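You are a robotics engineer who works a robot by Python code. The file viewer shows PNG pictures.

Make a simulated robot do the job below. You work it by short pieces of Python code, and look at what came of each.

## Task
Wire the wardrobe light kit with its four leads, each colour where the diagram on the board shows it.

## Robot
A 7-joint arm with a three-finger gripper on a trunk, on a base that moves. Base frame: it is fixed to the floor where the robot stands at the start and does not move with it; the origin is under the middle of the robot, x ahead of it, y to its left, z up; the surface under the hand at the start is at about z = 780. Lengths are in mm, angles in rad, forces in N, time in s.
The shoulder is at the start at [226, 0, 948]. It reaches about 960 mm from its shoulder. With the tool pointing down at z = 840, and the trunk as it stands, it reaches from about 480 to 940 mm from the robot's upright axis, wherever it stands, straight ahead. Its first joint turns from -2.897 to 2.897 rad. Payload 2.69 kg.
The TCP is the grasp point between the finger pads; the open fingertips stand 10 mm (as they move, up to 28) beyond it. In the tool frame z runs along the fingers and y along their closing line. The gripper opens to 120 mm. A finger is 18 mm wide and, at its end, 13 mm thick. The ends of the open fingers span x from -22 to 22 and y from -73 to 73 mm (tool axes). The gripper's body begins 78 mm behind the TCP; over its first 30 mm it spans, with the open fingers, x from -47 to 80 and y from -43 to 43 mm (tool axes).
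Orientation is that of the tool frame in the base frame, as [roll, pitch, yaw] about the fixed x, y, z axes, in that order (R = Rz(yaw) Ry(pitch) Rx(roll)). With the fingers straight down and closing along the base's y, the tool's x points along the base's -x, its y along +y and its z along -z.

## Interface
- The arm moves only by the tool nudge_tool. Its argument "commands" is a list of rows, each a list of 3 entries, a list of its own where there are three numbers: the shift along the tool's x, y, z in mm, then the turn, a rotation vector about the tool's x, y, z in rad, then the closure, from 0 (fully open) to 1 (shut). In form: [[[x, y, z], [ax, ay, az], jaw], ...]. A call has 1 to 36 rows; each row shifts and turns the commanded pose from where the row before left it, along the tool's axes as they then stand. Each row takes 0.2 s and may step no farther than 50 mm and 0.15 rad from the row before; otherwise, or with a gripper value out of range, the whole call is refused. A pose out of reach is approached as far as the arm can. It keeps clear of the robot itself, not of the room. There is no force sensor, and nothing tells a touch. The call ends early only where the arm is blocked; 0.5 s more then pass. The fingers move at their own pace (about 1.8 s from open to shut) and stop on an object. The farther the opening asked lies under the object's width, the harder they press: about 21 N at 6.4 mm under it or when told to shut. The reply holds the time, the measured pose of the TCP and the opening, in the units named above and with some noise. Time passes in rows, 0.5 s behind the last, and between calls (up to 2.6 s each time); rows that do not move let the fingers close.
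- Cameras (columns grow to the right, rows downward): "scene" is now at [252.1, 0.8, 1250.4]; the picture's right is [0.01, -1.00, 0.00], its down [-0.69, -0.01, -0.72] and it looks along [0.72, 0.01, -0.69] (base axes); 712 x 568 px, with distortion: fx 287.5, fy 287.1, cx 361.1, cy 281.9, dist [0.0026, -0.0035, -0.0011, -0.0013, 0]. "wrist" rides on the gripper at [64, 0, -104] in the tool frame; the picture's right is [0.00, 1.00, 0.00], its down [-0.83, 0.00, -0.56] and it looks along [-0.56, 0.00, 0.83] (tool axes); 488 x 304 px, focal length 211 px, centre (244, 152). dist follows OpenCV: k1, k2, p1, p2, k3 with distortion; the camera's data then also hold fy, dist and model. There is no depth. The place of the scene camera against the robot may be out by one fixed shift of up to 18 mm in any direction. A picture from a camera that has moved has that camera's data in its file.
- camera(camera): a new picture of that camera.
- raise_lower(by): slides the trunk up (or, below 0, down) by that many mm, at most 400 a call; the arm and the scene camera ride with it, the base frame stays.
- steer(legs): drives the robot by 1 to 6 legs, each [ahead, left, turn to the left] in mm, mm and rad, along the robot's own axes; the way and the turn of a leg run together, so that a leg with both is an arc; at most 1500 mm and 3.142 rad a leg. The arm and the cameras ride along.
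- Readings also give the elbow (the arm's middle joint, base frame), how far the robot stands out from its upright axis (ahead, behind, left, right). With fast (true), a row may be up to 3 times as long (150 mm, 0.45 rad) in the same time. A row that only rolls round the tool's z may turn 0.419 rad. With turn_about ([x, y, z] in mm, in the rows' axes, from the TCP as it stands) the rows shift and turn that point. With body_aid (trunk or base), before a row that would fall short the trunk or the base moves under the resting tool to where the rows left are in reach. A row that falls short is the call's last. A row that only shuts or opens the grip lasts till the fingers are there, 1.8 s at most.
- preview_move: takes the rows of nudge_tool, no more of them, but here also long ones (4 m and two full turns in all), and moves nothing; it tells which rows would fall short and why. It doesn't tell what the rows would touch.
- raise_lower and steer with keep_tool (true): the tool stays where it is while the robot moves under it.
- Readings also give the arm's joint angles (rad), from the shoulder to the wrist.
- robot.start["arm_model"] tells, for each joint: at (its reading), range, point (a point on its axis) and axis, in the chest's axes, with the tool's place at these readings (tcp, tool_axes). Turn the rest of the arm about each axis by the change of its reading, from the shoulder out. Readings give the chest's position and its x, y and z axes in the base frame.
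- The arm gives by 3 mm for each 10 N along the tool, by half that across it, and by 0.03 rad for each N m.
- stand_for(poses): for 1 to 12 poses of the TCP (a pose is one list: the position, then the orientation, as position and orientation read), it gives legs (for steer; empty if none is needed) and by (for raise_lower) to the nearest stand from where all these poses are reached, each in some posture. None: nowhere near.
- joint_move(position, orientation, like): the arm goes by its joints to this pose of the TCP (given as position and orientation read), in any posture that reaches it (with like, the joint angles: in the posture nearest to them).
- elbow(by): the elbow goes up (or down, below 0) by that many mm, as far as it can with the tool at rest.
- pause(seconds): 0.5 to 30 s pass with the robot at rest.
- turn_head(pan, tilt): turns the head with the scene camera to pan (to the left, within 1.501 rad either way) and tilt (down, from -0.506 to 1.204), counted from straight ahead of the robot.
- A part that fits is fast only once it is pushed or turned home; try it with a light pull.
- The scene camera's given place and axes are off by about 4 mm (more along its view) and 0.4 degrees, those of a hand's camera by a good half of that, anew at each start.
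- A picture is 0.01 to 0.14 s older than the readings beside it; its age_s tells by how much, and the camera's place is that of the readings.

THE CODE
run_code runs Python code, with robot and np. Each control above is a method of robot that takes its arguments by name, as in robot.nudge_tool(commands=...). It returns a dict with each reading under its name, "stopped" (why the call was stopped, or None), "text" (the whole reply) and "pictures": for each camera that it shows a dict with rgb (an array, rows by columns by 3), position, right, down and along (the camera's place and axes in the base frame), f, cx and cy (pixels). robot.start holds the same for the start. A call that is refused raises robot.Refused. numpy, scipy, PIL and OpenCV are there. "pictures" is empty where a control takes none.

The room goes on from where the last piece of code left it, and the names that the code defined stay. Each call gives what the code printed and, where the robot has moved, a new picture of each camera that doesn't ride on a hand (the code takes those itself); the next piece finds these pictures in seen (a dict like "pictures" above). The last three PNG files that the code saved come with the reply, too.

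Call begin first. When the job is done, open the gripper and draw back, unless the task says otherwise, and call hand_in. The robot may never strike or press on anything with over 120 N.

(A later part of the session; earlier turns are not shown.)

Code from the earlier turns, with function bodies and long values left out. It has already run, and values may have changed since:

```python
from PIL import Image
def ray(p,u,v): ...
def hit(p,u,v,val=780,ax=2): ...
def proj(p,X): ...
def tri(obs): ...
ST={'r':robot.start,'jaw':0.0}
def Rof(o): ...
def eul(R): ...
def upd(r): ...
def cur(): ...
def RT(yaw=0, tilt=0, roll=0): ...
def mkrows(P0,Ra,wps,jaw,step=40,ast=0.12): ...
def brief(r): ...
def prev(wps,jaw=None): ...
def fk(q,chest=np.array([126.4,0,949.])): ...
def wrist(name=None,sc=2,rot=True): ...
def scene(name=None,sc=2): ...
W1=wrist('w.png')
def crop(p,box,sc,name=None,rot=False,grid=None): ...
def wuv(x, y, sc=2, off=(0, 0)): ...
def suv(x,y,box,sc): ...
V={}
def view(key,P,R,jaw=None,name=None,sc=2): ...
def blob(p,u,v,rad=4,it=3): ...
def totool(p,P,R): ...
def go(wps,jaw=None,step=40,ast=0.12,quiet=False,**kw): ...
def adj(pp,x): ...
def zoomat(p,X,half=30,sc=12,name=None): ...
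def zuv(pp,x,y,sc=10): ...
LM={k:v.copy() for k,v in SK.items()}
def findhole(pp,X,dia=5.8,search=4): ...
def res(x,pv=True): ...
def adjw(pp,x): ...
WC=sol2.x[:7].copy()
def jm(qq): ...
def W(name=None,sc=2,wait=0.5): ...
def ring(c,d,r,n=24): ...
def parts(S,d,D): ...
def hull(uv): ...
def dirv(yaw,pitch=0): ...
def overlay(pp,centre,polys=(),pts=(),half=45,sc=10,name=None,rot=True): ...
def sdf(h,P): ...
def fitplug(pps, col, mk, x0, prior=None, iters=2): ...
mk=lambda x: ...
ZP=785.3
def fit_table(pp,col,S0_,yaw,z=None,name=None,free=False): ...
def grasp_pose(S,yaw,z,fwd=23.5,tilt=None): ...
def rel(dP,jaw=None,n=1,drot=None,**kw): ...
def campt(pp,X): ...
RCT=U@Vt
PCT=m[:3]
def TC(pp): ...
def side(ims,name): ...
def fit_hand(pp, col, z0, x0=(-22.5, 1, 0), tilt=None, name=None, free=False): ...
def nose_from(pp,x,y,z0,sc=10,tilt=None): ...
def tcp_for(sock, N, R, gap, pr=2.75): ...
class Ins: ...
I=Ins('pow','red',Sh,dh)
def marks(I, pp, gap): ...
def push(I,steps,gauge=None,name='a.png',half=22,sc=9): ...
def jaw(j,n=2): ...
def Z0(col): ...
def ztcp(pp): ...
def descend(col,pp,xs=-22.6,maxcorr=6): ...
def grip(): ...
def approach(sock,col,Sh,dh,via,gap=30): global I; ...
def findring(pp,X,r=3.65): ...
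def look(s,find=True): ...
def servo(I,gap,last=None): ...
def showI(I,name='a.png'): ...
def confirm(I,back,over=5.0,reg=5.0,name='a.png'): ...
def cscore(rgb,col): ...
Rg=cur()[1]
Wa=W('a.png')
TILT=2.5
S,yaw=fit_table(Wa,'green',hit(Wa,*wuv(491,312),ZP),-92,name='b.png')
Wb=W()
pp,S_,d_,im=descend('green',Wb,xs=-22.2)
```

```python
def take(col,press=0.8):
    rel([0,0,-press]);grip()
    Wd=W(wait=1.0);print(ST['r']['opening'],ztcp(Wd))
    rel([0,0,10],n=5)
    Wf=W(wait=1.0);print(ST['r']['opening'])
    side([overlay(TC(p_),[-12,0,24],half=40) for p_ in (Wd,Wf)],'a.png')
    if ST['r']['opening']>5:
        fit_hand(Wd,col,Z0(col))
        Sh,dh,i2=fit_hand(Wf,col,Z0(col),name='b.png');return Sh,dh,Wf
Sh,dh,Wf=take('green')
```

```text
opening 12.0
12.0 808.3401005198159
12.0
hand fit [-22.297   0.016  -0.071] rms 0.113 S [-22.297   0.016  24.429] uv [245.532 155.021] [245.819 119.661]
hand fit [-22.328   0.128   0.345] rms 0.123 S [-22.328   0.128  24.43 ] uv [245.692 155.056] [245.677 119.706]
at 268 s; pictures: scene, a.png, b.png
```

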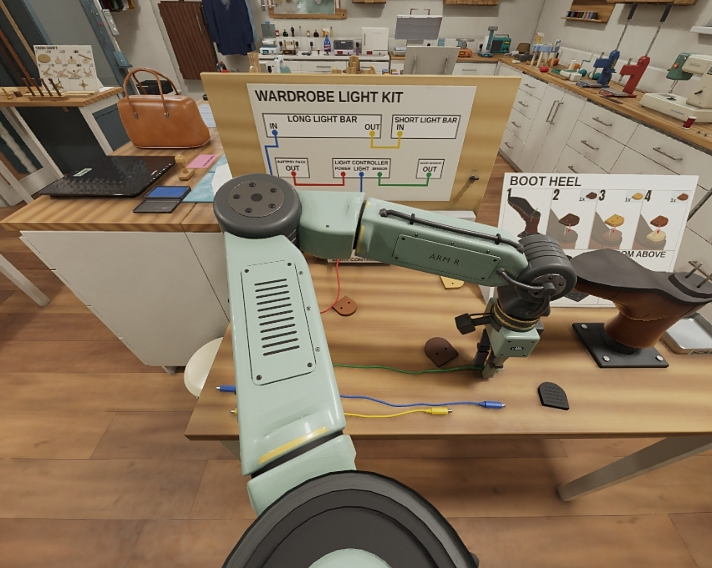

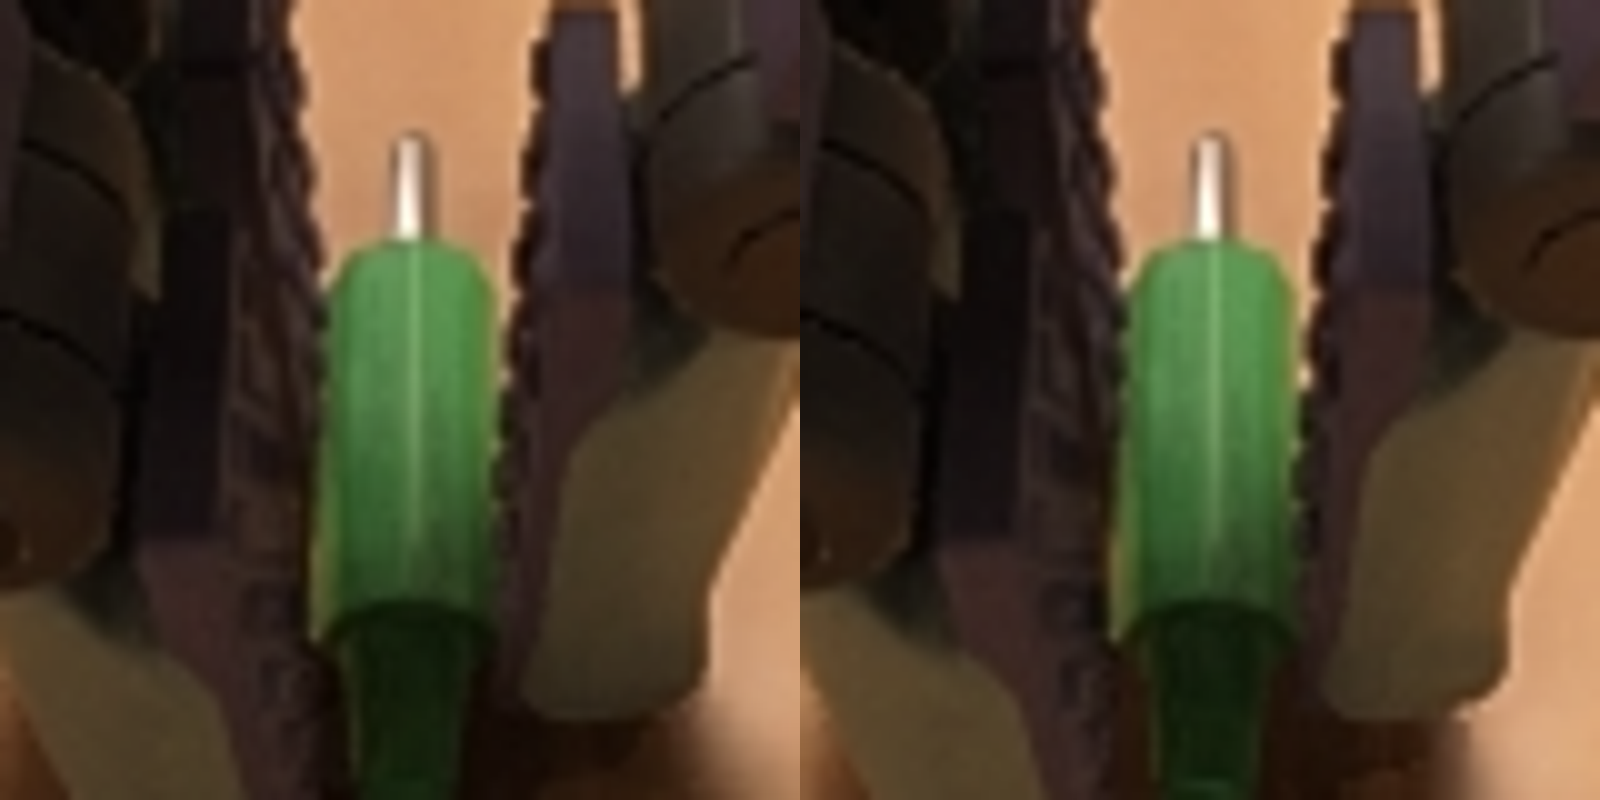

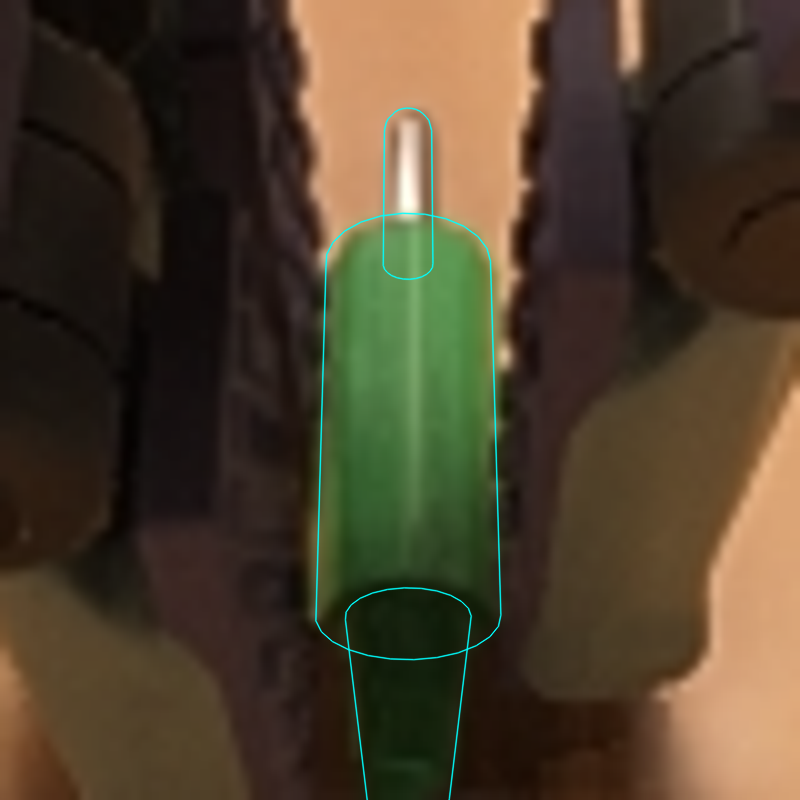

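```python
Sh=Sh+[0,-0.2,0];dh=np.array([dh[0],0.0,dh[2]])
def approach(sock,col,Sh,dh,via,gap=30,roll=0):
    global I
    I=Ins(sock,col,Sh,dh)
    yawh=np.degrees(np.arctan2(dh[1],-dh[0]))
    Rin=RT(-yawh,TILT,roll);Pt=tcp_for(LM[sock],I.N,Rin,gap,I.D['pr'])
    r=go(via+[(Pt+[-5,0,20],Rin),(Pt,Rin)],step=15,ast=0.07)
    return r
r=go([([580,20,900],None),([600,70,970],RT(-85,2.5)),([700,70,970],RT(-50,2.5))],step=15,ast=0.07)
Wa=W('a.png')
```

```text
t 273.1 pos [699.4  70.  970.5] ori [3.141, 0.047, 2.273] open 12.0 q [-0.688, 1.936, 1.285, 1.862, -1.986, -1.679, -0.391] elbow [557.6, 405.8, 1136.1] stopped None
at 274 s; pictures: scene, a.png
```

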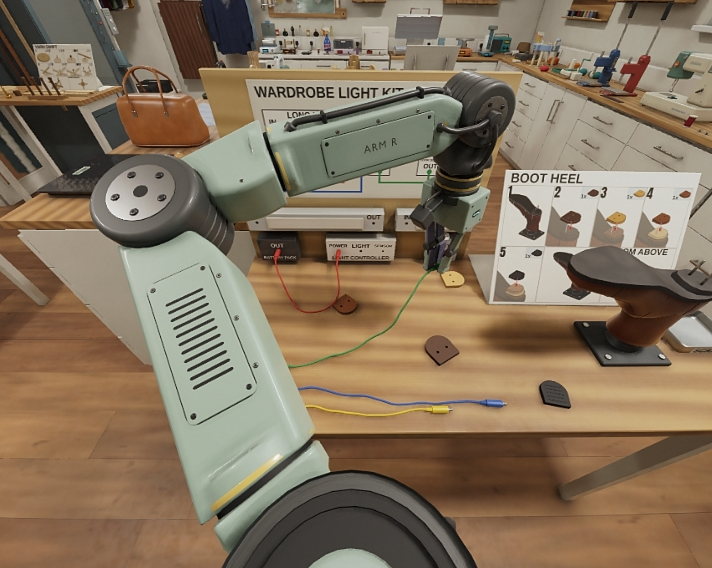

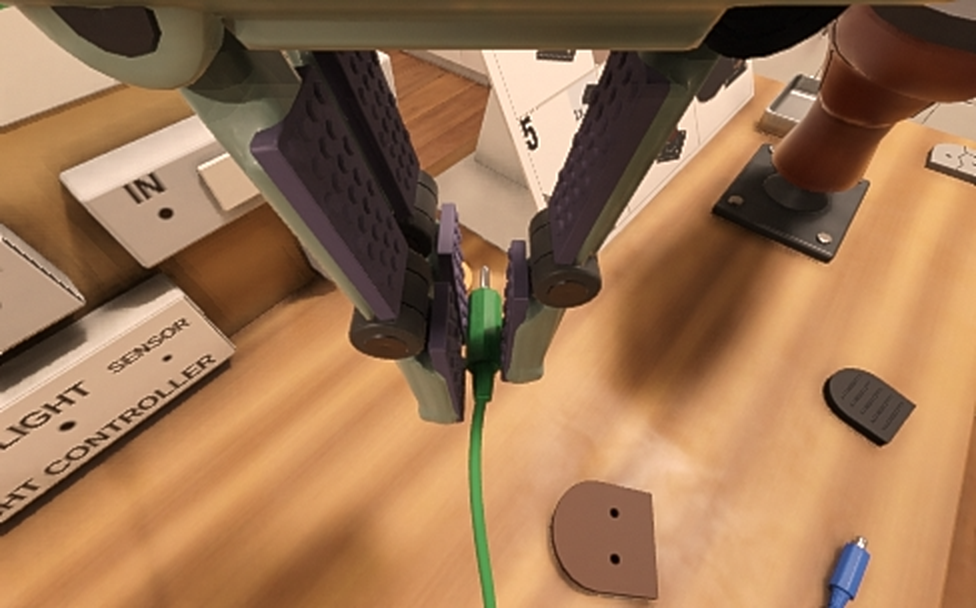

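```python
r=approach('door','green',Sh,dh,[([770,30,920],RT(-10,2.5,-9))],roll=-9)
pp=I.look();print(ST['r']['opening']);I.est()
Image.fromarray(pp['rgb']).resize((976,608),Image.LANCZOS).rotate(180).save('a.png')
overlay(TC(pp),I.Sh+I.dh*16,parts(I.Sh,I.dh,I.D),name='b.png');
```

```text
t 278.8 pos [829.6  -0.5 852.6] ori [-2.983, 0.049, -3.141] open 12.0 q [-0.421, 1.815, 1.614, 1.478, -1.857, -1.388, -1.044] elbow [609.3, 335.2, 1084.3] stopped None
12.0
nose [866.019  -4.569 830.166] tipgap 29.21484267533208 dir [ 1.    -0.005  0.004] P0 cam/tcp [831.128  -0.916 853.869] [829.5  -0.3 852.4]
hole on plane
 [[896.984  -4.023 830.241]]
hole-nose (plane) [30.965  0.546  0.075]
at 279 s; pictures: scene, a.png, b.png
```

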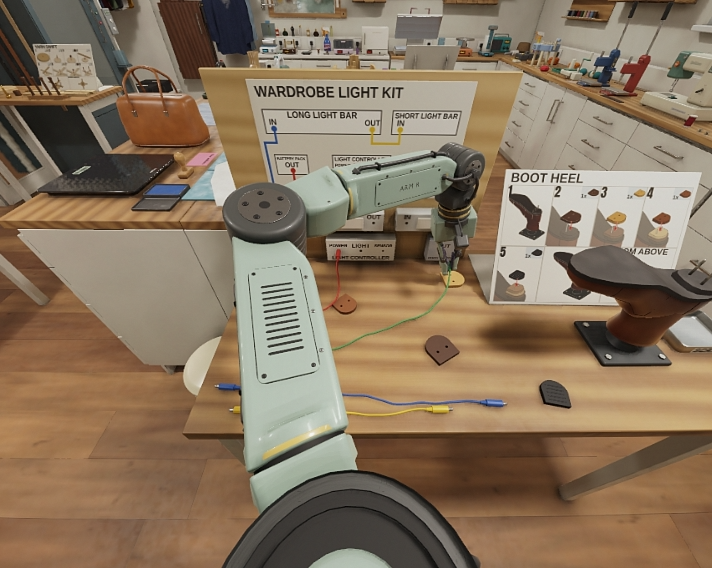

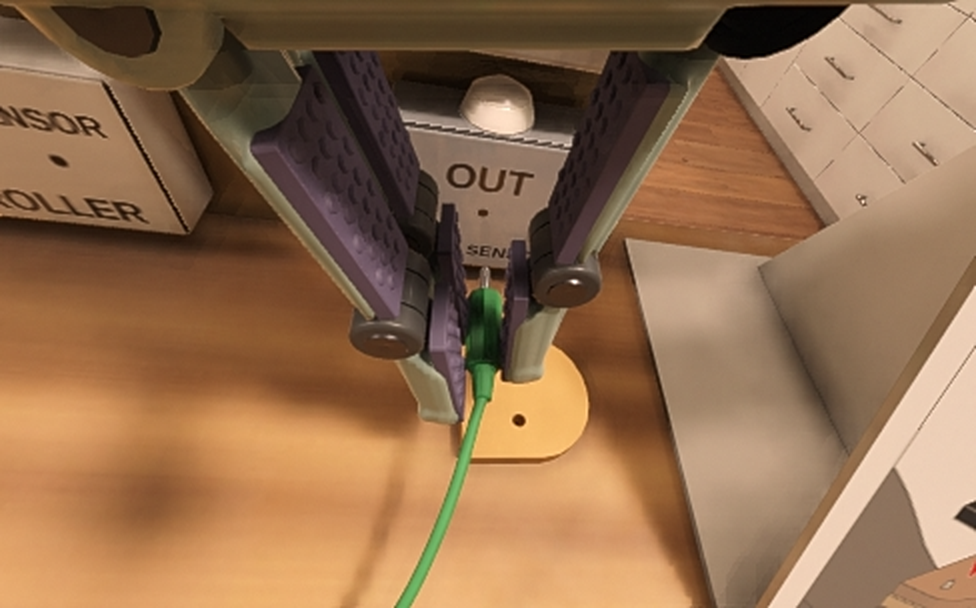

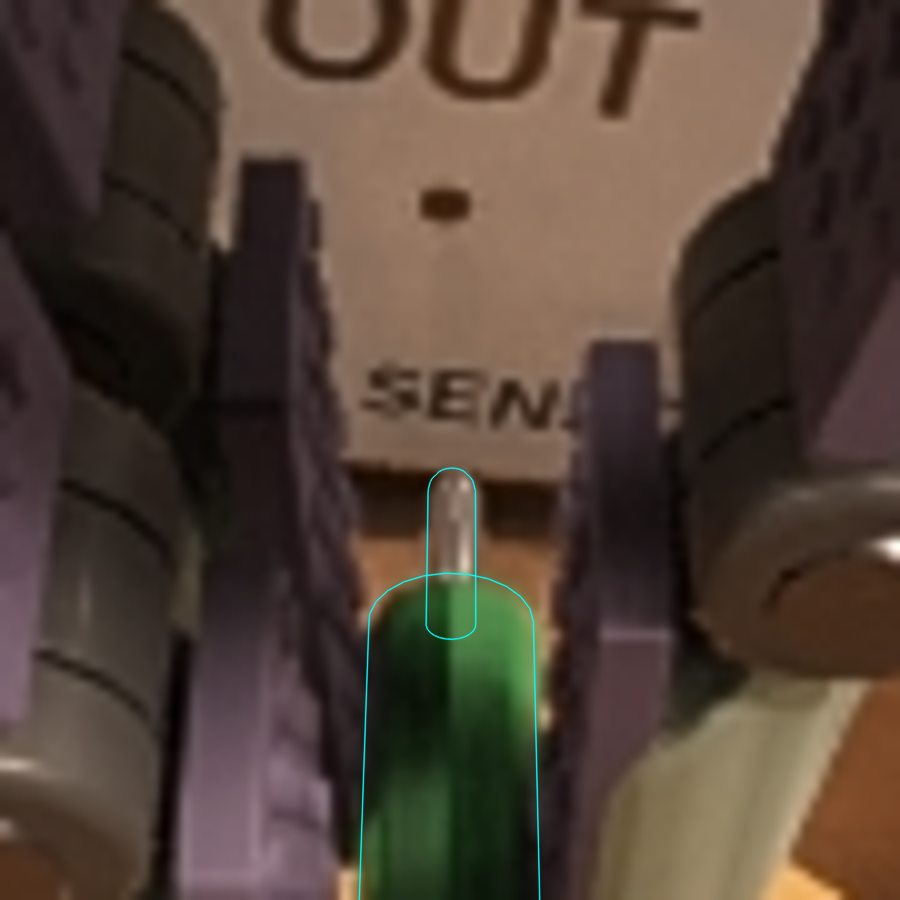

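```python
servo(I,16);servo(I,7)
I.move(np.array([3.0,0,-4.0]),n=3);pp=I.look();I.est(last=3)
def probe(I,n=9,step=0.8):
    last=None;st=0;out=[]
    for i in range(n):
        e=I.log[-1];out.append((I.c[0],e['uv'].copy()))
        print('cmd',I.c,'hole uv',e['uv'],'tcp',e['pp']['tcp'][0])
        if last is not None:
            if last[1]-e['uv'][1]<0.35*step: st+=1
            else: st=0
            if st>=2: break
        last=e['uv'];I.move(np.array([step,0,0]));I.look()
    return out
out=probe(I)
pp=I.log[-1]['pp']
side([overlay(TC(pp),I.Sh+I.dh*14,parts(I.Sh,I.dh,I.D),pts=[marks(I,pp,0)],half=20,sc=20),overlay(TC(pp),I.Sh+I.dh*14,half=20,sc=20)],'a.png')
```

```text
--> move [13.215  0.546  0.075]
nose [878.756  -4.152 830.158] tipgap 16.47753228970396 dir [ 1.    -0.004  0.004] P0 cam/tcp [830.379  -0.513 853.539] [829.293  -0.973 852.563]
hole on plane
 [[896.984  -4.196 829.737]
 [896.984  -4.439 829.512]]
tri [894.22   -3.924 832.187] 0.1 hole-nose [15.463  0.228  2.028]
hole-nose (plane) [18.228 -0.287 -0.646]
--> move [ 9.478 -0.287 -0.646]
nose [888.063  -4.774 829.051] tipgap 7.171417383306107 dir [ 1.    -0.004  0.004] P0 cam/tcp [829.932  -0.974 853.113] [829.398  -1.168 852.065]
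hole on plane
 [[896.984  -4.554 829.124]
 [896.984  -4.8   828.883]
 [896.984  -4.166 831.36 ]]
tri [908.768  -6.247 818.452] 0.9 hole-nose [ 20.705  -1.473 -10.599]
hole-nose (plane) [8.921 0.608 2.309]
nose [890.73   -5.152 824.818] tipgap 4.503989627391206 dir [ 1.    -0.004  0.006] P0 cam/tcp [829.403  -1.16  852.611] [829.167  -1.754 851.956]
hole on plane
 [[896.984  -5.222 828.365]
 [896.984  -4.593 830.798]
 [896.984  -4.57  829.401]]
tri [926.484  -9.434 799.706] 0.6 hole-nose [ 35.754  -4.282 -25.112]
hole-nose (plane) [6.254 0.582 4.583]
cmd [25.692  0.259 -4.571] hole uv [245.155 178.86 ] tcp [854.5  -1.8 847.5]
cmd [26.492  0.259 -4.571] hole uv [244.672 178.483] tcp [854.9  -0.9 846.9]
cmd [27.292  0.259 -4.571] hole uv [244.957 177.957] tcp [855.3  -1.3 846.8]
cmd [28.092  0.259 -4.571] hole uv [245.097 177.552] tcp [856.6  -1.4 847.8]
cmd [28.892  0.259 -4.571] hole uv [245.167 177.511] tcp [856.7  -1.5 847.8]
cmd [29.692  0.259 -4.571] hole uv [244.852 176.896] tcp [856.9  -1.7 847.1]
cmd [30.492  0.259 -4.571] hole uv [244.84  176.744] tcp [857.   -1.7 847. ]
cmd [31.292  0.259 -4.571] hole uv [244.923 176.222] tcp [857.4  -2.5 846.5]
cmd [32.092  0.259 -4.571] hole uv [244.98  175.824] tcp [857.7  -2.6 846.4]
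at 291 s; pictures: scene, a.png
```

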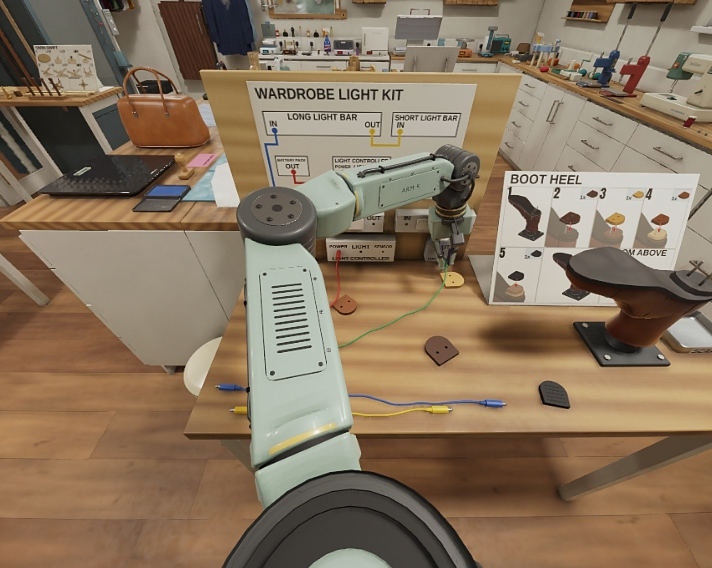

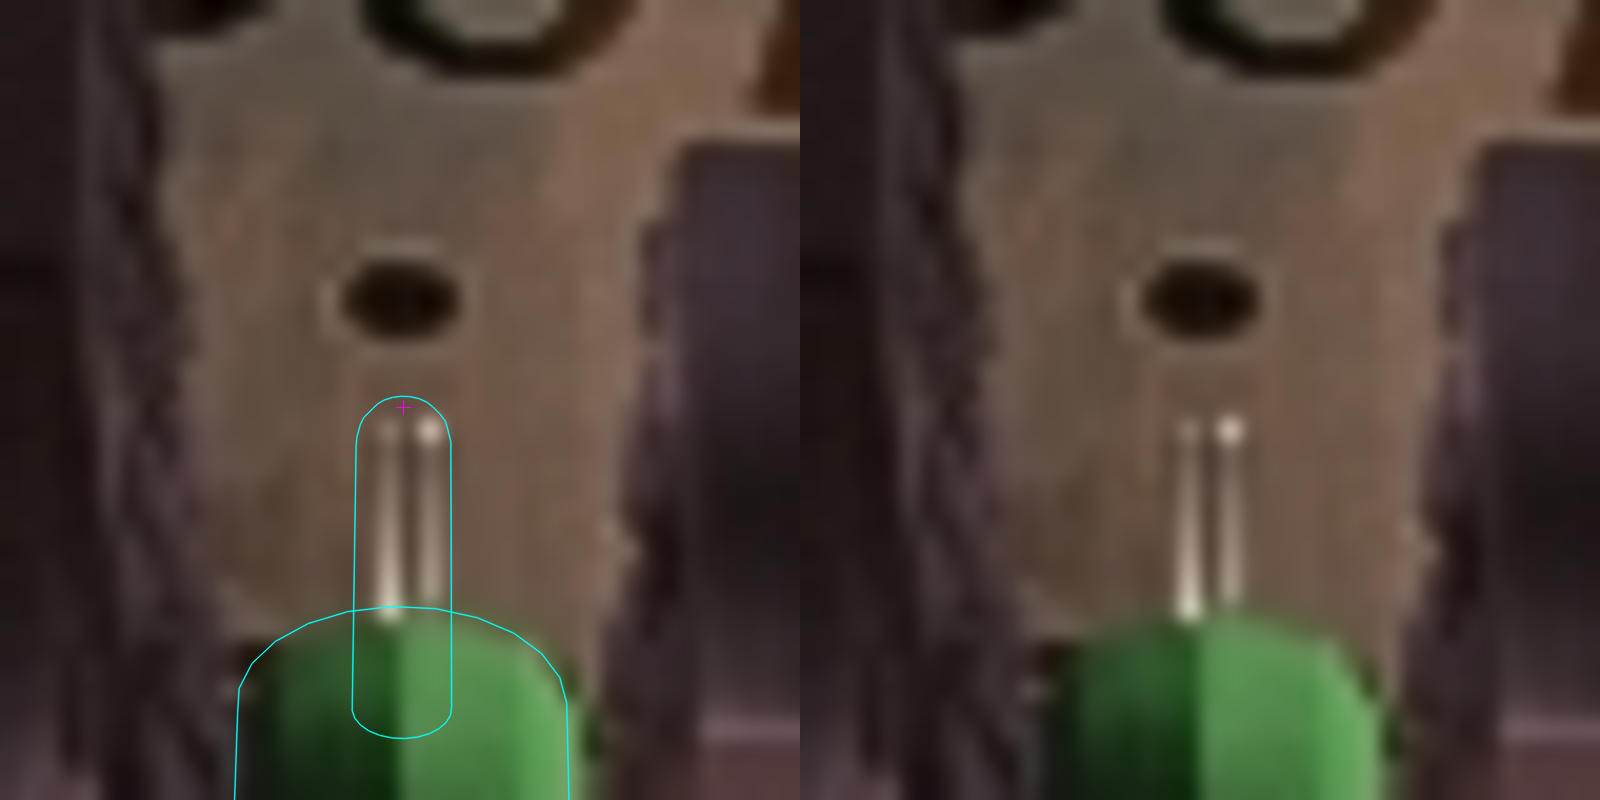

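```python
def dump(I,last=20):
    for e in I.log[-last:]:
        pp=e['pp'];Rc=np.stack([pp['right'],pp['down'],pp['along']],1)@RCT.T;P,R=pp['tcp']
        print(e['c'],'tcp',P,'cam',pp['position']-I.R@PCT,'pitch %.4f %.4f'%(R[0,2],Rc[0,2]),'uv',e['uv'])
dump(I)
side([overlay(TC(e['pp']),I.Sh+I.dh*14,pts=[marks(I,pp,0)],half=16,sc=10) for e in I.log[-9::2]],'a.png')
Image.fromarray(pp['rgb']).resize((976,608),Image.LANCZOS).rotate(180).save('b.png')
crop(seen['scene'],(400,130,520,310),6,'c.png');
```

```text
[0. 0. 0.] tcp [829.5  -0.3 852.4] cam [831.322  -0.968 854.014] pitch 0.0485 0.0459 uv [246.002 196.977]
[13.215  0.546  0.075] tcp [842.3  -1.1 852.8] cam [843.031   0.43  853.419] pitch 0.0468 0.0477 uv [245.1   185.241]
[22.692  0.259 -0.571] tcp [852.3  -1.3 850.5] cam [851.928  -1.575 851.82 ] pitch 0.0468 0.0475 uv [245.658 179.375]
[25.692  0.259 -4.571] tcp [854.5  -1.8 847.5] cam [854.848  -1.272 847.528] pitch 0.0548 0.0518 uv [245.155 178.86 ]
[26.492  0.259 -4.571] tcp [854.9  -0.9 846.9] cam [855.383  -0.666 847.242] pitch 0.0576 0.0591 uv [244.672 178.483]
[27.292  0.259 -4.571] tcp [855.3  -1.3 846.8] cam [856.198  -1.061 846.747] pitch 0.0640 0.0621 uv [244.957 177.957]
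[28.092  0.259 -4.571] tcp [856.6  -1.4 847.8] cam [855.52   -1.864 846.359] pitch 0.0676 0.0662 uv [245.097 177.552]
[28.892  0.259 -4.571] tcp [856.7  -1.5 847.8] cam [855.522  -1.964 846.26 ] pitch 0.0676 0.0665 uv [245.167 177.511]
[29.692  0.259 -4.571] tcp [856.9  -1.7 847.1] cam [855.247  -2.346 844.866] pitch 0.0727 0.0716 uv [244.852 176.896]
[30.492  0.259 -4.571] tcp [857.   -1.7 847. ] cam [855.253  -2.445 844.768] pitch 0.0727 0.0727 uv [244.84  176.744]
[31.292  0.259 -4.571] tcp [857.4  -2.5 846.5] cam [854.274  -2.447 845.481] pitch 0.0758 0.0773 uv [244.923 176.222]
[32.092  0.259 -4.571] tcp [857.7  -2.6 846.4] cam [855.199  -2.553 844.195] pitch 0.0819 0.0827 uv [244.98  175.824]
[32.892  0.259 -4.571] tcp [857.5  -1.3 846.8] cam [855.211  -2.859 843.804] pitch 0.0840 0.0854 uv [245.451 175.451]
at 291 s; pictures: a.png, b.png, c.png
```

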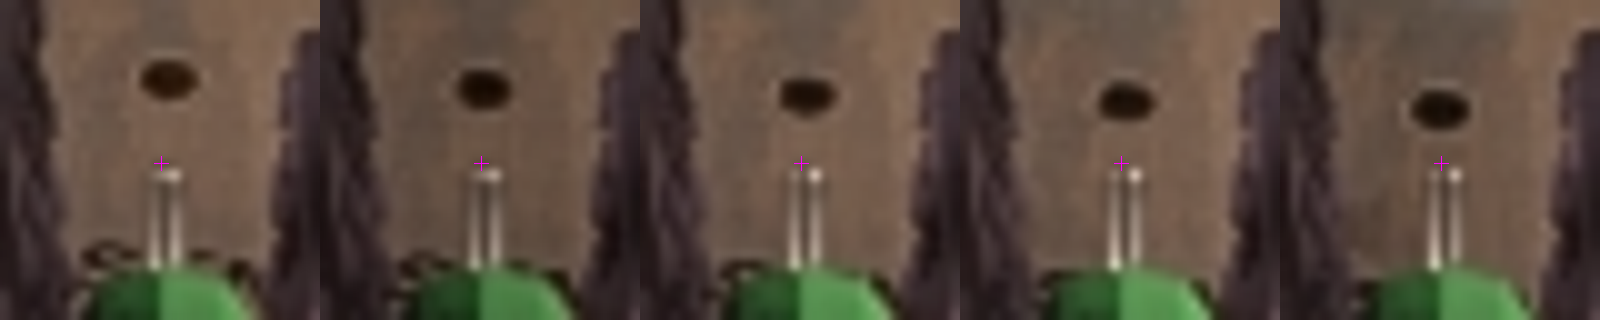

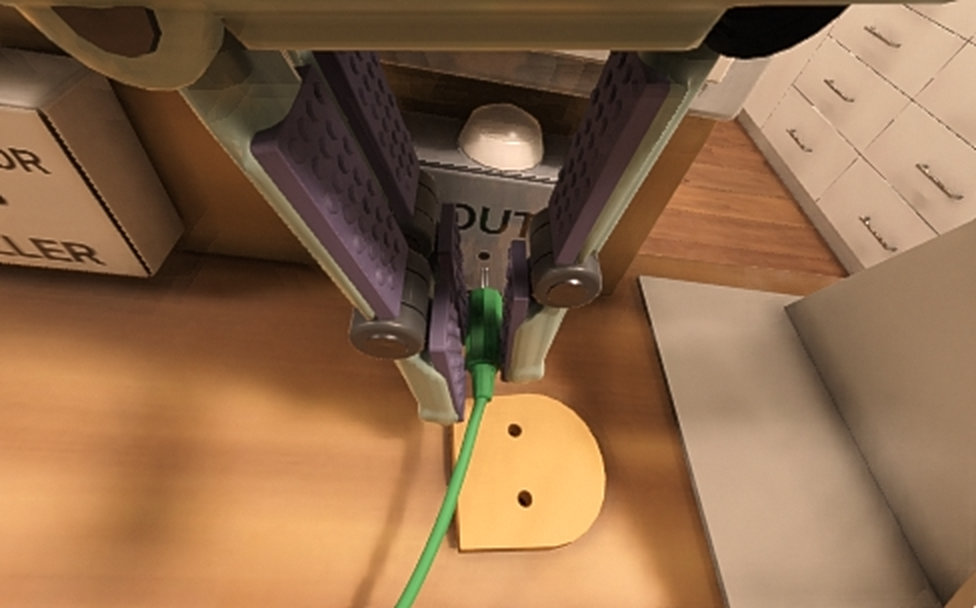

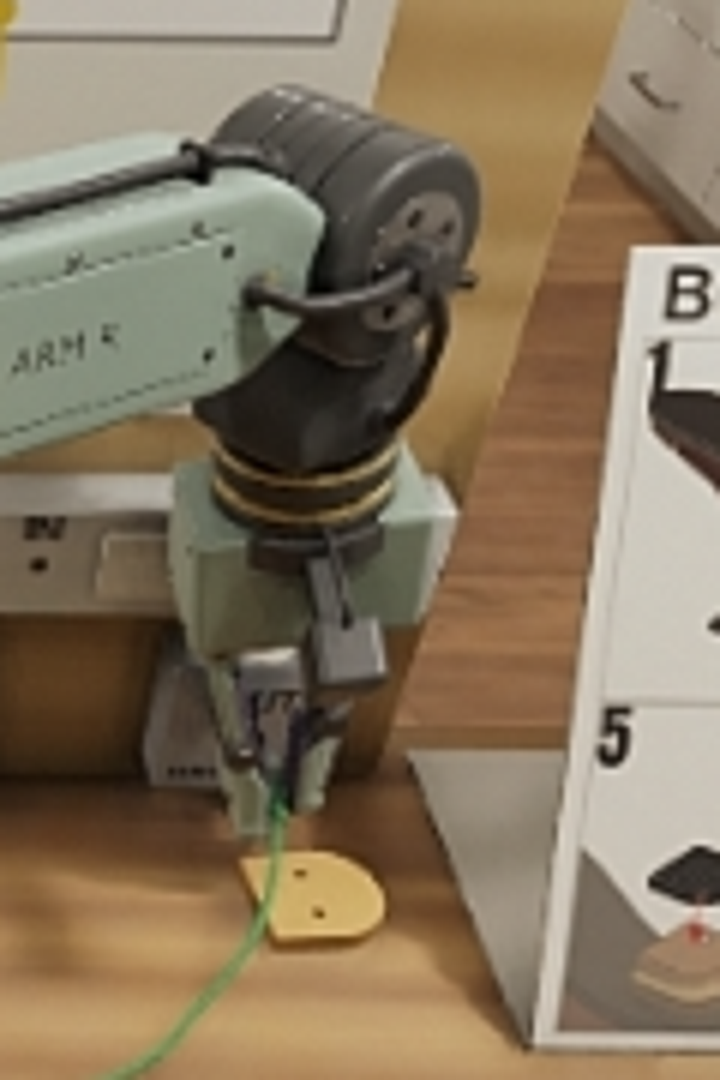

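```python
I.move(np.array([-14,0,0]),n=4)
I.move(np.array([0,-4.5,6.0]),n=3);I.look()
I.move(np.array([3,0,0]),n=2);I.look()
I.log=I.log[-2:];I.est();dump(I)
```

```text
nose [887.703  -9.754 829.883] tipgap 7.530634144669875 dir [ 1.    -0.006  0.002] P0 cam/tcp [830.477  -1.162 851.743] [829.858  -2.109 851.321]
hole on plane
 [[896.984  -5.146 829.849]
 [896.984  -5.273 829.014]]
tri [873.22   -2.45  854.277] 0.0 hole-nose [-14.483   7.304  24.393]
hole-nose (plane) [ 9.281  4.481 -0.87 ]
[18.892 -4.241  1.429] tcp [847.9  -5.6 853.1] cam [848.87   -5.302 852.722] pitch 0.0447 0.0444 uv [251.275 181.014]
[21.892 -4.241  1.429] tcp [852.6  -7.1 852.4] cam [852.869  -5.506 853.622] pitch 0.0447 0.0444 uv [251.308 177.39 ]
at 295 s; pictures: scene
```

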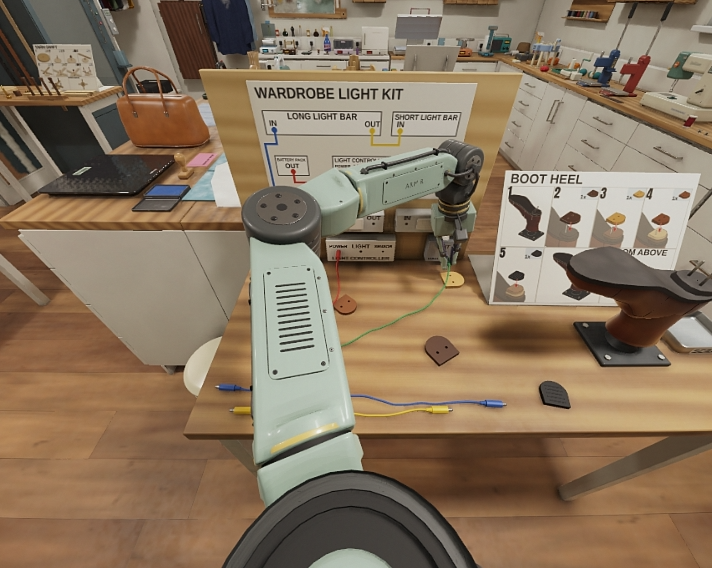

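```python
def pitch(e):
    pp=e['pp'];Rc=np.stack([pp['right'],pp['down'],pp['along']],1)@RCT.T;return 0.5*(Rc[0,2]+pp['tcp'][1][0,2])
def probe(I,n=11,step=1.0):
    p0=pitch(I.log[-1]);st=0
    for i in range(n):
        last=I.log[-1]['uv'];I.move(np.array([step,0,0]));I.look();e=I.log[-1]
        if pitch(e)>p0+0.007: print('PITCH UP');break
        st=st+1 if last[1]-e['uv'][1]<0.3*step else 0
        if st>=2: break
probe(I);dump(I)
pp=I.log[-1]['pp']
side([overlay(TC(pp),I.Sh+I.dh*14,parts(I.Sh,I.dh,I.D),pts=[marks(I,pp,0)],half=20,sc=20),overlay(TC(pp),I.Sh+I.dh*14,half=20,sc=20)],'a.png')
```

```text
[18.892 -4.241  1.429] tcp [847.9  -5.6 853.1] cam [848.87   -5.302 852.722] pitch 0.0447 0.0444 uv [251.275 181.014]
[21.892 -4.241  1.429] tcp [852.6  -7.1 852.4] cam [852.869  -5.506 853.622] pitch 0.0447 0.0444 uv [251.308 177.39 ]
[22.892 -4.241  1.429] tcp [852.6  -7.  852.5] cam [852.869  -5.506 853.622] pitch 0.0447 0.0444 uv [251.307 177.309]
[23.892 -4.241  1.429] tcp [852.2  -5.7 852.7] cam [853.975  -5.201 853.423] pitch 0.0447 0.0453 uv [251.208 176.386]
[24.892 -4.241  1.429] tcp [853.6  -5.7 853.2] cam [854.566  -5.706 853.721] pitch 0.0447 0.0436 uv [251.273 175.484]
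[25.892 -4.241  1.429] tcp [856.   -5.8 853.1] cam [855.875  -5.511 853.127] pitch 0.0447 0.0452 uv [251.216 173.801]
[26.892 -4.241  1.429] tcp [856.1  -5.8 853.1] cam [857.165  -5.505 853.721] pitch 0.0447 0.0438 uv [251.181 172.884]
[27.892 -4.241  1.429] tcp [856.2  -7.2 853.4] cam [858.259  -4.503 852.717] pitch 0.0447 0.0422 uv [251.194 171.946]
[28.892 -4.241  1.429] tcp [858.4  -5.9 853.4] cam [860.173  -5.4   852.722] pitch 0.0447 0.0449 uv [251.227 170.963]
[29.892 -4.241  1.429] tcp [859.9  -6.1 853.9] cam [861.362  -5.207 854.22 ] pitch 0.0447 0.0431 uv [251.287 168.974]
[30.892 -4.241  1.429] tcp [859.   -5.4 854.8] cam [861.369  -4.31  854.825] pitch 0.0455 0.0442 uv [251.272 168.164]
[31.892 -4.241  1.429] tcp [859.1  -5.4 854.9] cam [861.66   -4.309 855.019] pitch 0.0407 0.0422 uv [251.305 168.103]
[32.892 -4.241  1.429] tcp [859.1  -5.4 854.9] cam [861.158  -5.1   854.816] pitch 0.0406 0.0418 uv [251.388 168.149]
at 306 s; pictures: scene, a.png
```

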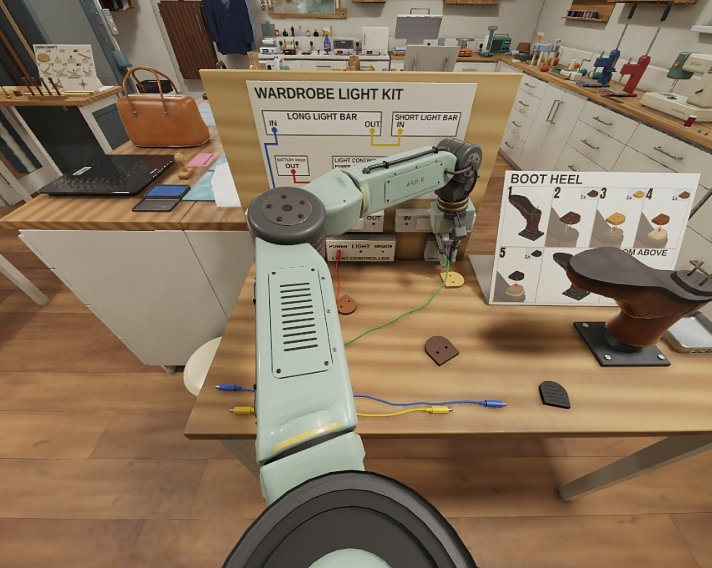

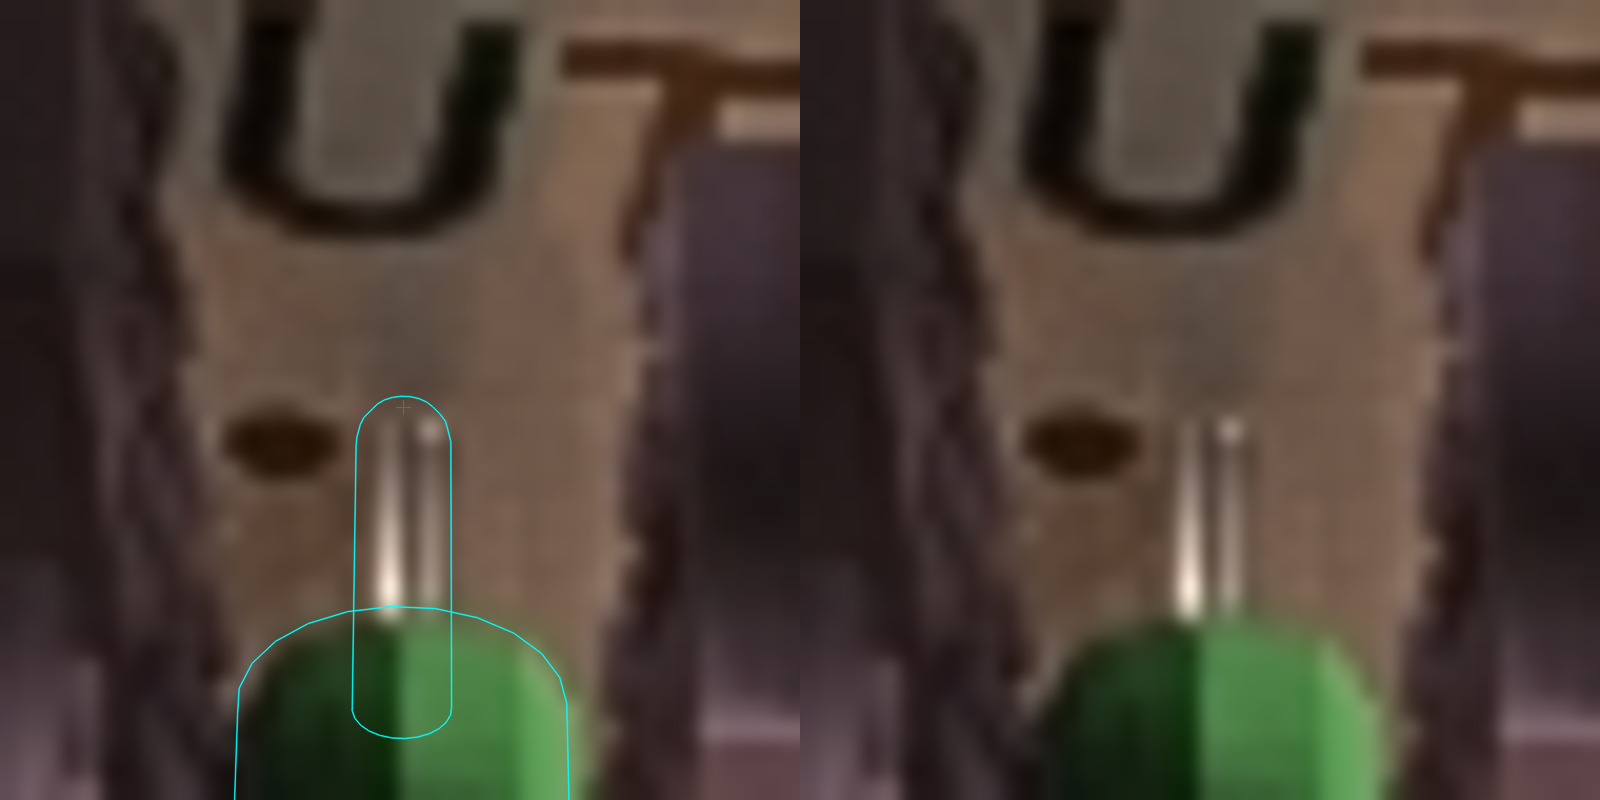

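```python
def offset_to(I,uv_hole,uv_tip,gap):
    c=I.cam(I.log[-1]['pp'],I.R,np.zeros(3));tipx=(I.R@(I.Sh+I.dh*I.D['pin']))[0]
    T=hit(c,*uv_tip,tipx,0);Hh=hit(c,*uv_hole,tipx+gap,0);return Hh-T
um=proj(TC(pp),marks(I,pp,0));print(um)
I.uvtip=um+[-0.3,-0.6];I.xc=30.7
d=offset_to(I,I.log[-1]['uv'],I.uvtip,0);print(d)
I.move(np.array([-7.2,0,0]),n=3);I.look();print(offset_to(I,I.log[-1]['uv'],I.uvtip,I.xc-I.c[0]))
I.move(np.array([1.0,d[1],d[2]]),n=3);I.look();print(offset_to(I,I.log[-1]['uv'],I.uvtip,I.xc-I.c[0]))
I.move(np.array([1.0,0,0]),n=1);I.look();print(offset_to(I,I.log[-1]['uv'],I.uvtip,I.xc-I.c[0]))
dump(I,4)
pp=I.log[-1]['pp']
side([overlay(TC(pp),I.Sh+I.dh*14,parts(I.Sh,I.dh,I.D),pts=[marks(I,pp,I.xc-I.c[0])],half=20,sc=20),overlay(TC(pp),I.Sh+I.dh*14,half=20,sc=20)],'a.png')
```

```text
[245.315 170.116]
[ 0.     4.501 -2.247]
[ 5.008  5.369 -1.322]
[4.008 1.104 0.249]
[ 3.008  0.953 -0.185]
[32.892 -4.241  1.429] tcp [859.1  -5.4 854.9] cam [861.158  -5.1   854.816] pitch 0.0406 0.0418 uv [251.388 168.149]
[25.692 -4.241  1.429] tcp [854.8  -6.1 853.4] cam [855.971  -6.499 853.921] pitch 0.0437 0.0444 uv [252.265 174.054]
[26.692  0.26  -0.818] tcp [856.   -2.3 852.5] cam [856.782  -2.482 852.22 ] pitch 0.0475 0.0471 uv [246.423 173.895]
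[27.692  0.26  -0.818] tcp [857.9  -1.8 852.1] cam [856.6    -1.393 851.733] pitch 0.0529 0.0509 uv [246.31  172.502]
at 310 s; pictures: scene, a.png
```

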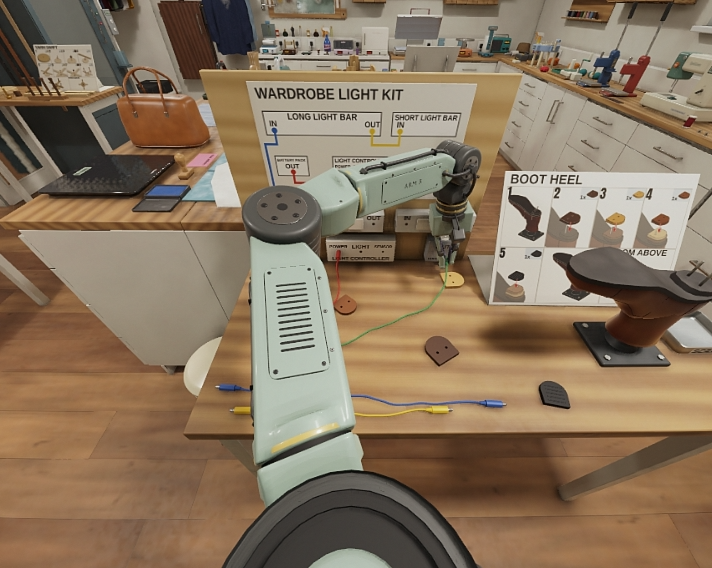

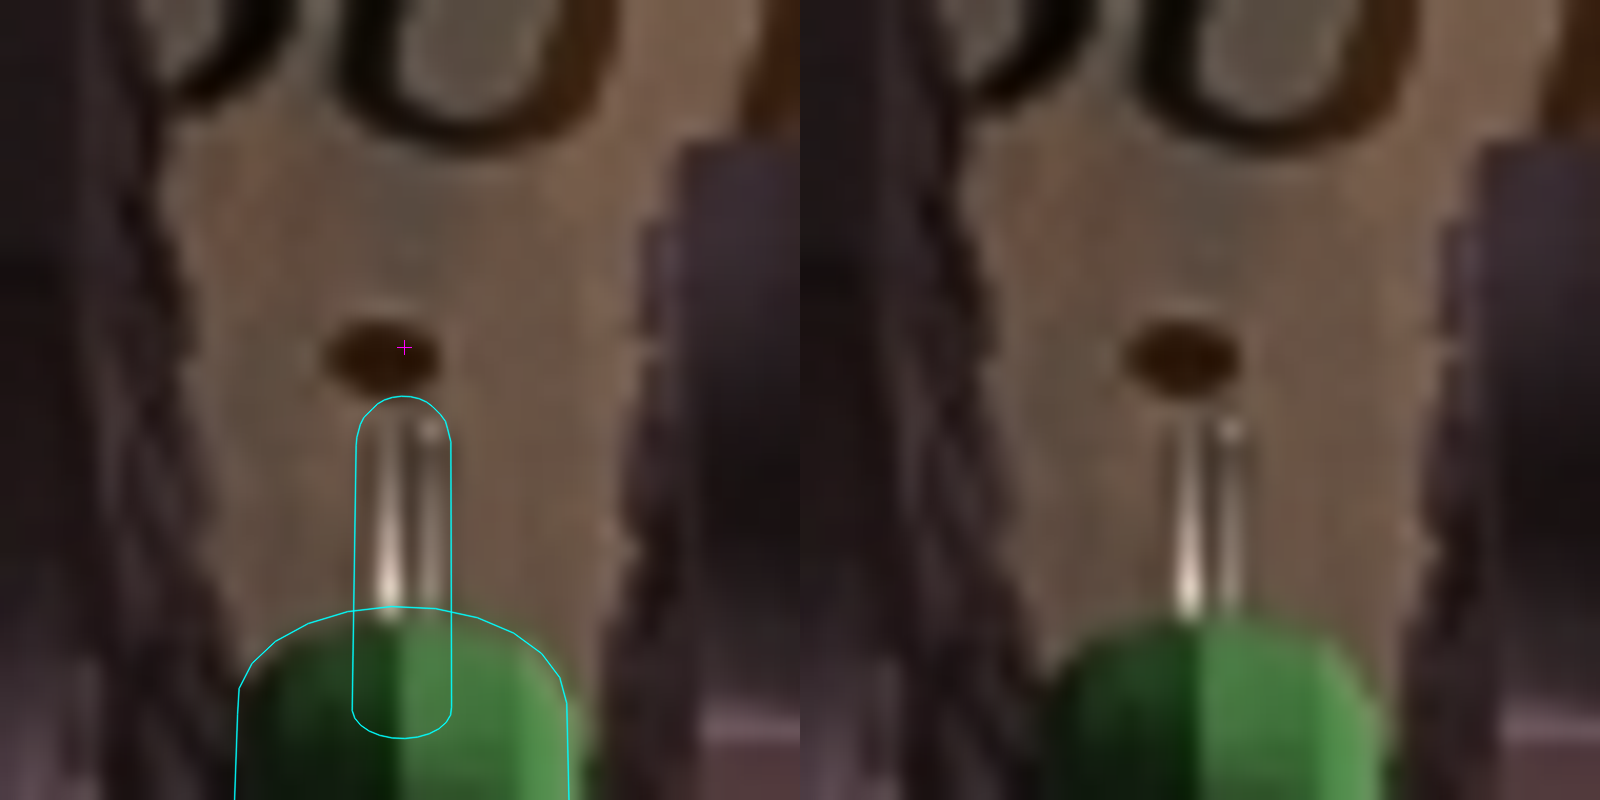

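```python
I.move(np.array([-10,0,1.0]),n=4)
I=Ins('door','green',Sh,dh)
Rin=RT(0.2,3.3,-4.5);Pt=tcp_for(LM['door']+[0,-4.0,0.3],I.N,Rin,13,1.75)
r=go([(Pt,Rin)],step=3,ast=0.02)
I.look();I.est()
d=I.H-I.Nw;d[0]-=1.75+6;d[1]-=4.5;print(d);I.move(d,n=3);I.look();I.est()
probe(I);dump(I)
pp=I.log[-1]['pp']
side([overlay(TC(pp),I.Sh+I.dh*14,parts(I.Sh,I.dh,I.D),pts=[marks(I,pp,0)],half=20,sc=20),overlay(TC(pp),I.Sh+I.dh*14,half=20,sc=20)],'a.png')
```

```text
t 311.9 pos [847.1  -6.7 851.1] ori [-3.058, 0.058, -3.128] open 12.0 q [-0.337, 1.819, 1.651, 1.379, -1.82, -1.442, -1.04] elbow [619.8, 301.2, 1087.6] stopped None
nose [883.379  -9.104 828.124] tipgap 11.854953413335807 dir [1.    0.01  0.014] P0 cam/tcp [847.732  -8.178 850.84 ] [847.1  -6.7 851.1]
hole on plane
 [[896.984  -5.267 830.461]]
hole-nose (plane) [13.605  3.837  2.337]
[ 5.855 -0.663  2.337]
nose [888.811  -9.645 830.319] tipgap 6.422493760317479 dir [1.    0.01  0.014] P0 cam/tcp [847.461  -7.398 850.822] [846.523  -7.268 850.831]
hole on plane
 [[896.984  -5.156 829.906]
 [896.984  -5.134 829.875]]
tri [896.508  -5.131 830.374] 0.0 hole-nose [7.697 4.515 0.055]
hole-nose (plane) [ 8.172  4.512 -0.444]
[0. 0. 0.] tcp [847.1  -6.7 851.1] cam [847.737  -8.133 850.841] pitch 0.0589 0.0578 uv [249.842 183.99 ]
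[ 5.855 -0.663  2.337] tcp [851.8  -8.5 852.9] cam [853.04   -7.325 853.14 ] pitch 0.0589 0.0581 uv [251.131 176.371]
[ 6.855 -0.663  2.337] tcp [854.2  -8.4 853.2] cam [854.243  -8.235 853.744] pitch 0.0589 0.0593 uv [251.323 174.591]
[ 7.855 -0.663  2.337] tcp [854.8  -7.6 852.6] cam [854.54   -7.934 852.842] pitch 0.0589 0.0583 uv [251.259 174.631]
[ 8.855 -0.663  2.337] tcp [854.3  -8.6 854.4] cam [857.538  -7.223 853.838] pitch 0.0589 0.0580 uv [251.41 172.8 ]
[ 9.855 -0.663  2.337] tcp [856.6  -8.5 852.9] cam [857.139  -7.636 853.442] pitch 0.0589 0.0586 uv [251.478 171.919]
[10.855 -0.663  2.337] tcp [857.5  -8.5 853.4] cam [858.134  -7.121 853.536] pitch 0.0589 0.0568 uv [251.606 171.022]
[11.855 -0.663  2.337] tcp [858.4  -8.3 853.9] cam [859.44   -7.726 854.04 ] pitch 0.0589 0.0581 uv [251.668 170.058]
[12.855 -0.663  2.337] tcp [858.7  -9.9 853.7] cam [860.139  -8.532 853.741] pitch 0.0579 0.0581 uv [253.477 169.105]
[13.855 -0.663  2.337] tcp [860.   -9.  854.8] cam [861.328  -8.539 854.339] pitch 0.0579 0.0563 uv [253.718 168.486]
[14.855 -0.663  2.337] tcp [860.1  -8.6 854.8] cam [861.532  -7.935 853.639] pitch 0.0567 0.0570 uv [253.246 168.295]
[15.855 -0.663  2.337] tcp [860.2  -8.5 854.9] cam [861.322  -8.934 853.634] pitch 0.0527 0.0545 uv [253.227 168.189]
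at 324 s; pictures: scene, a.png
```

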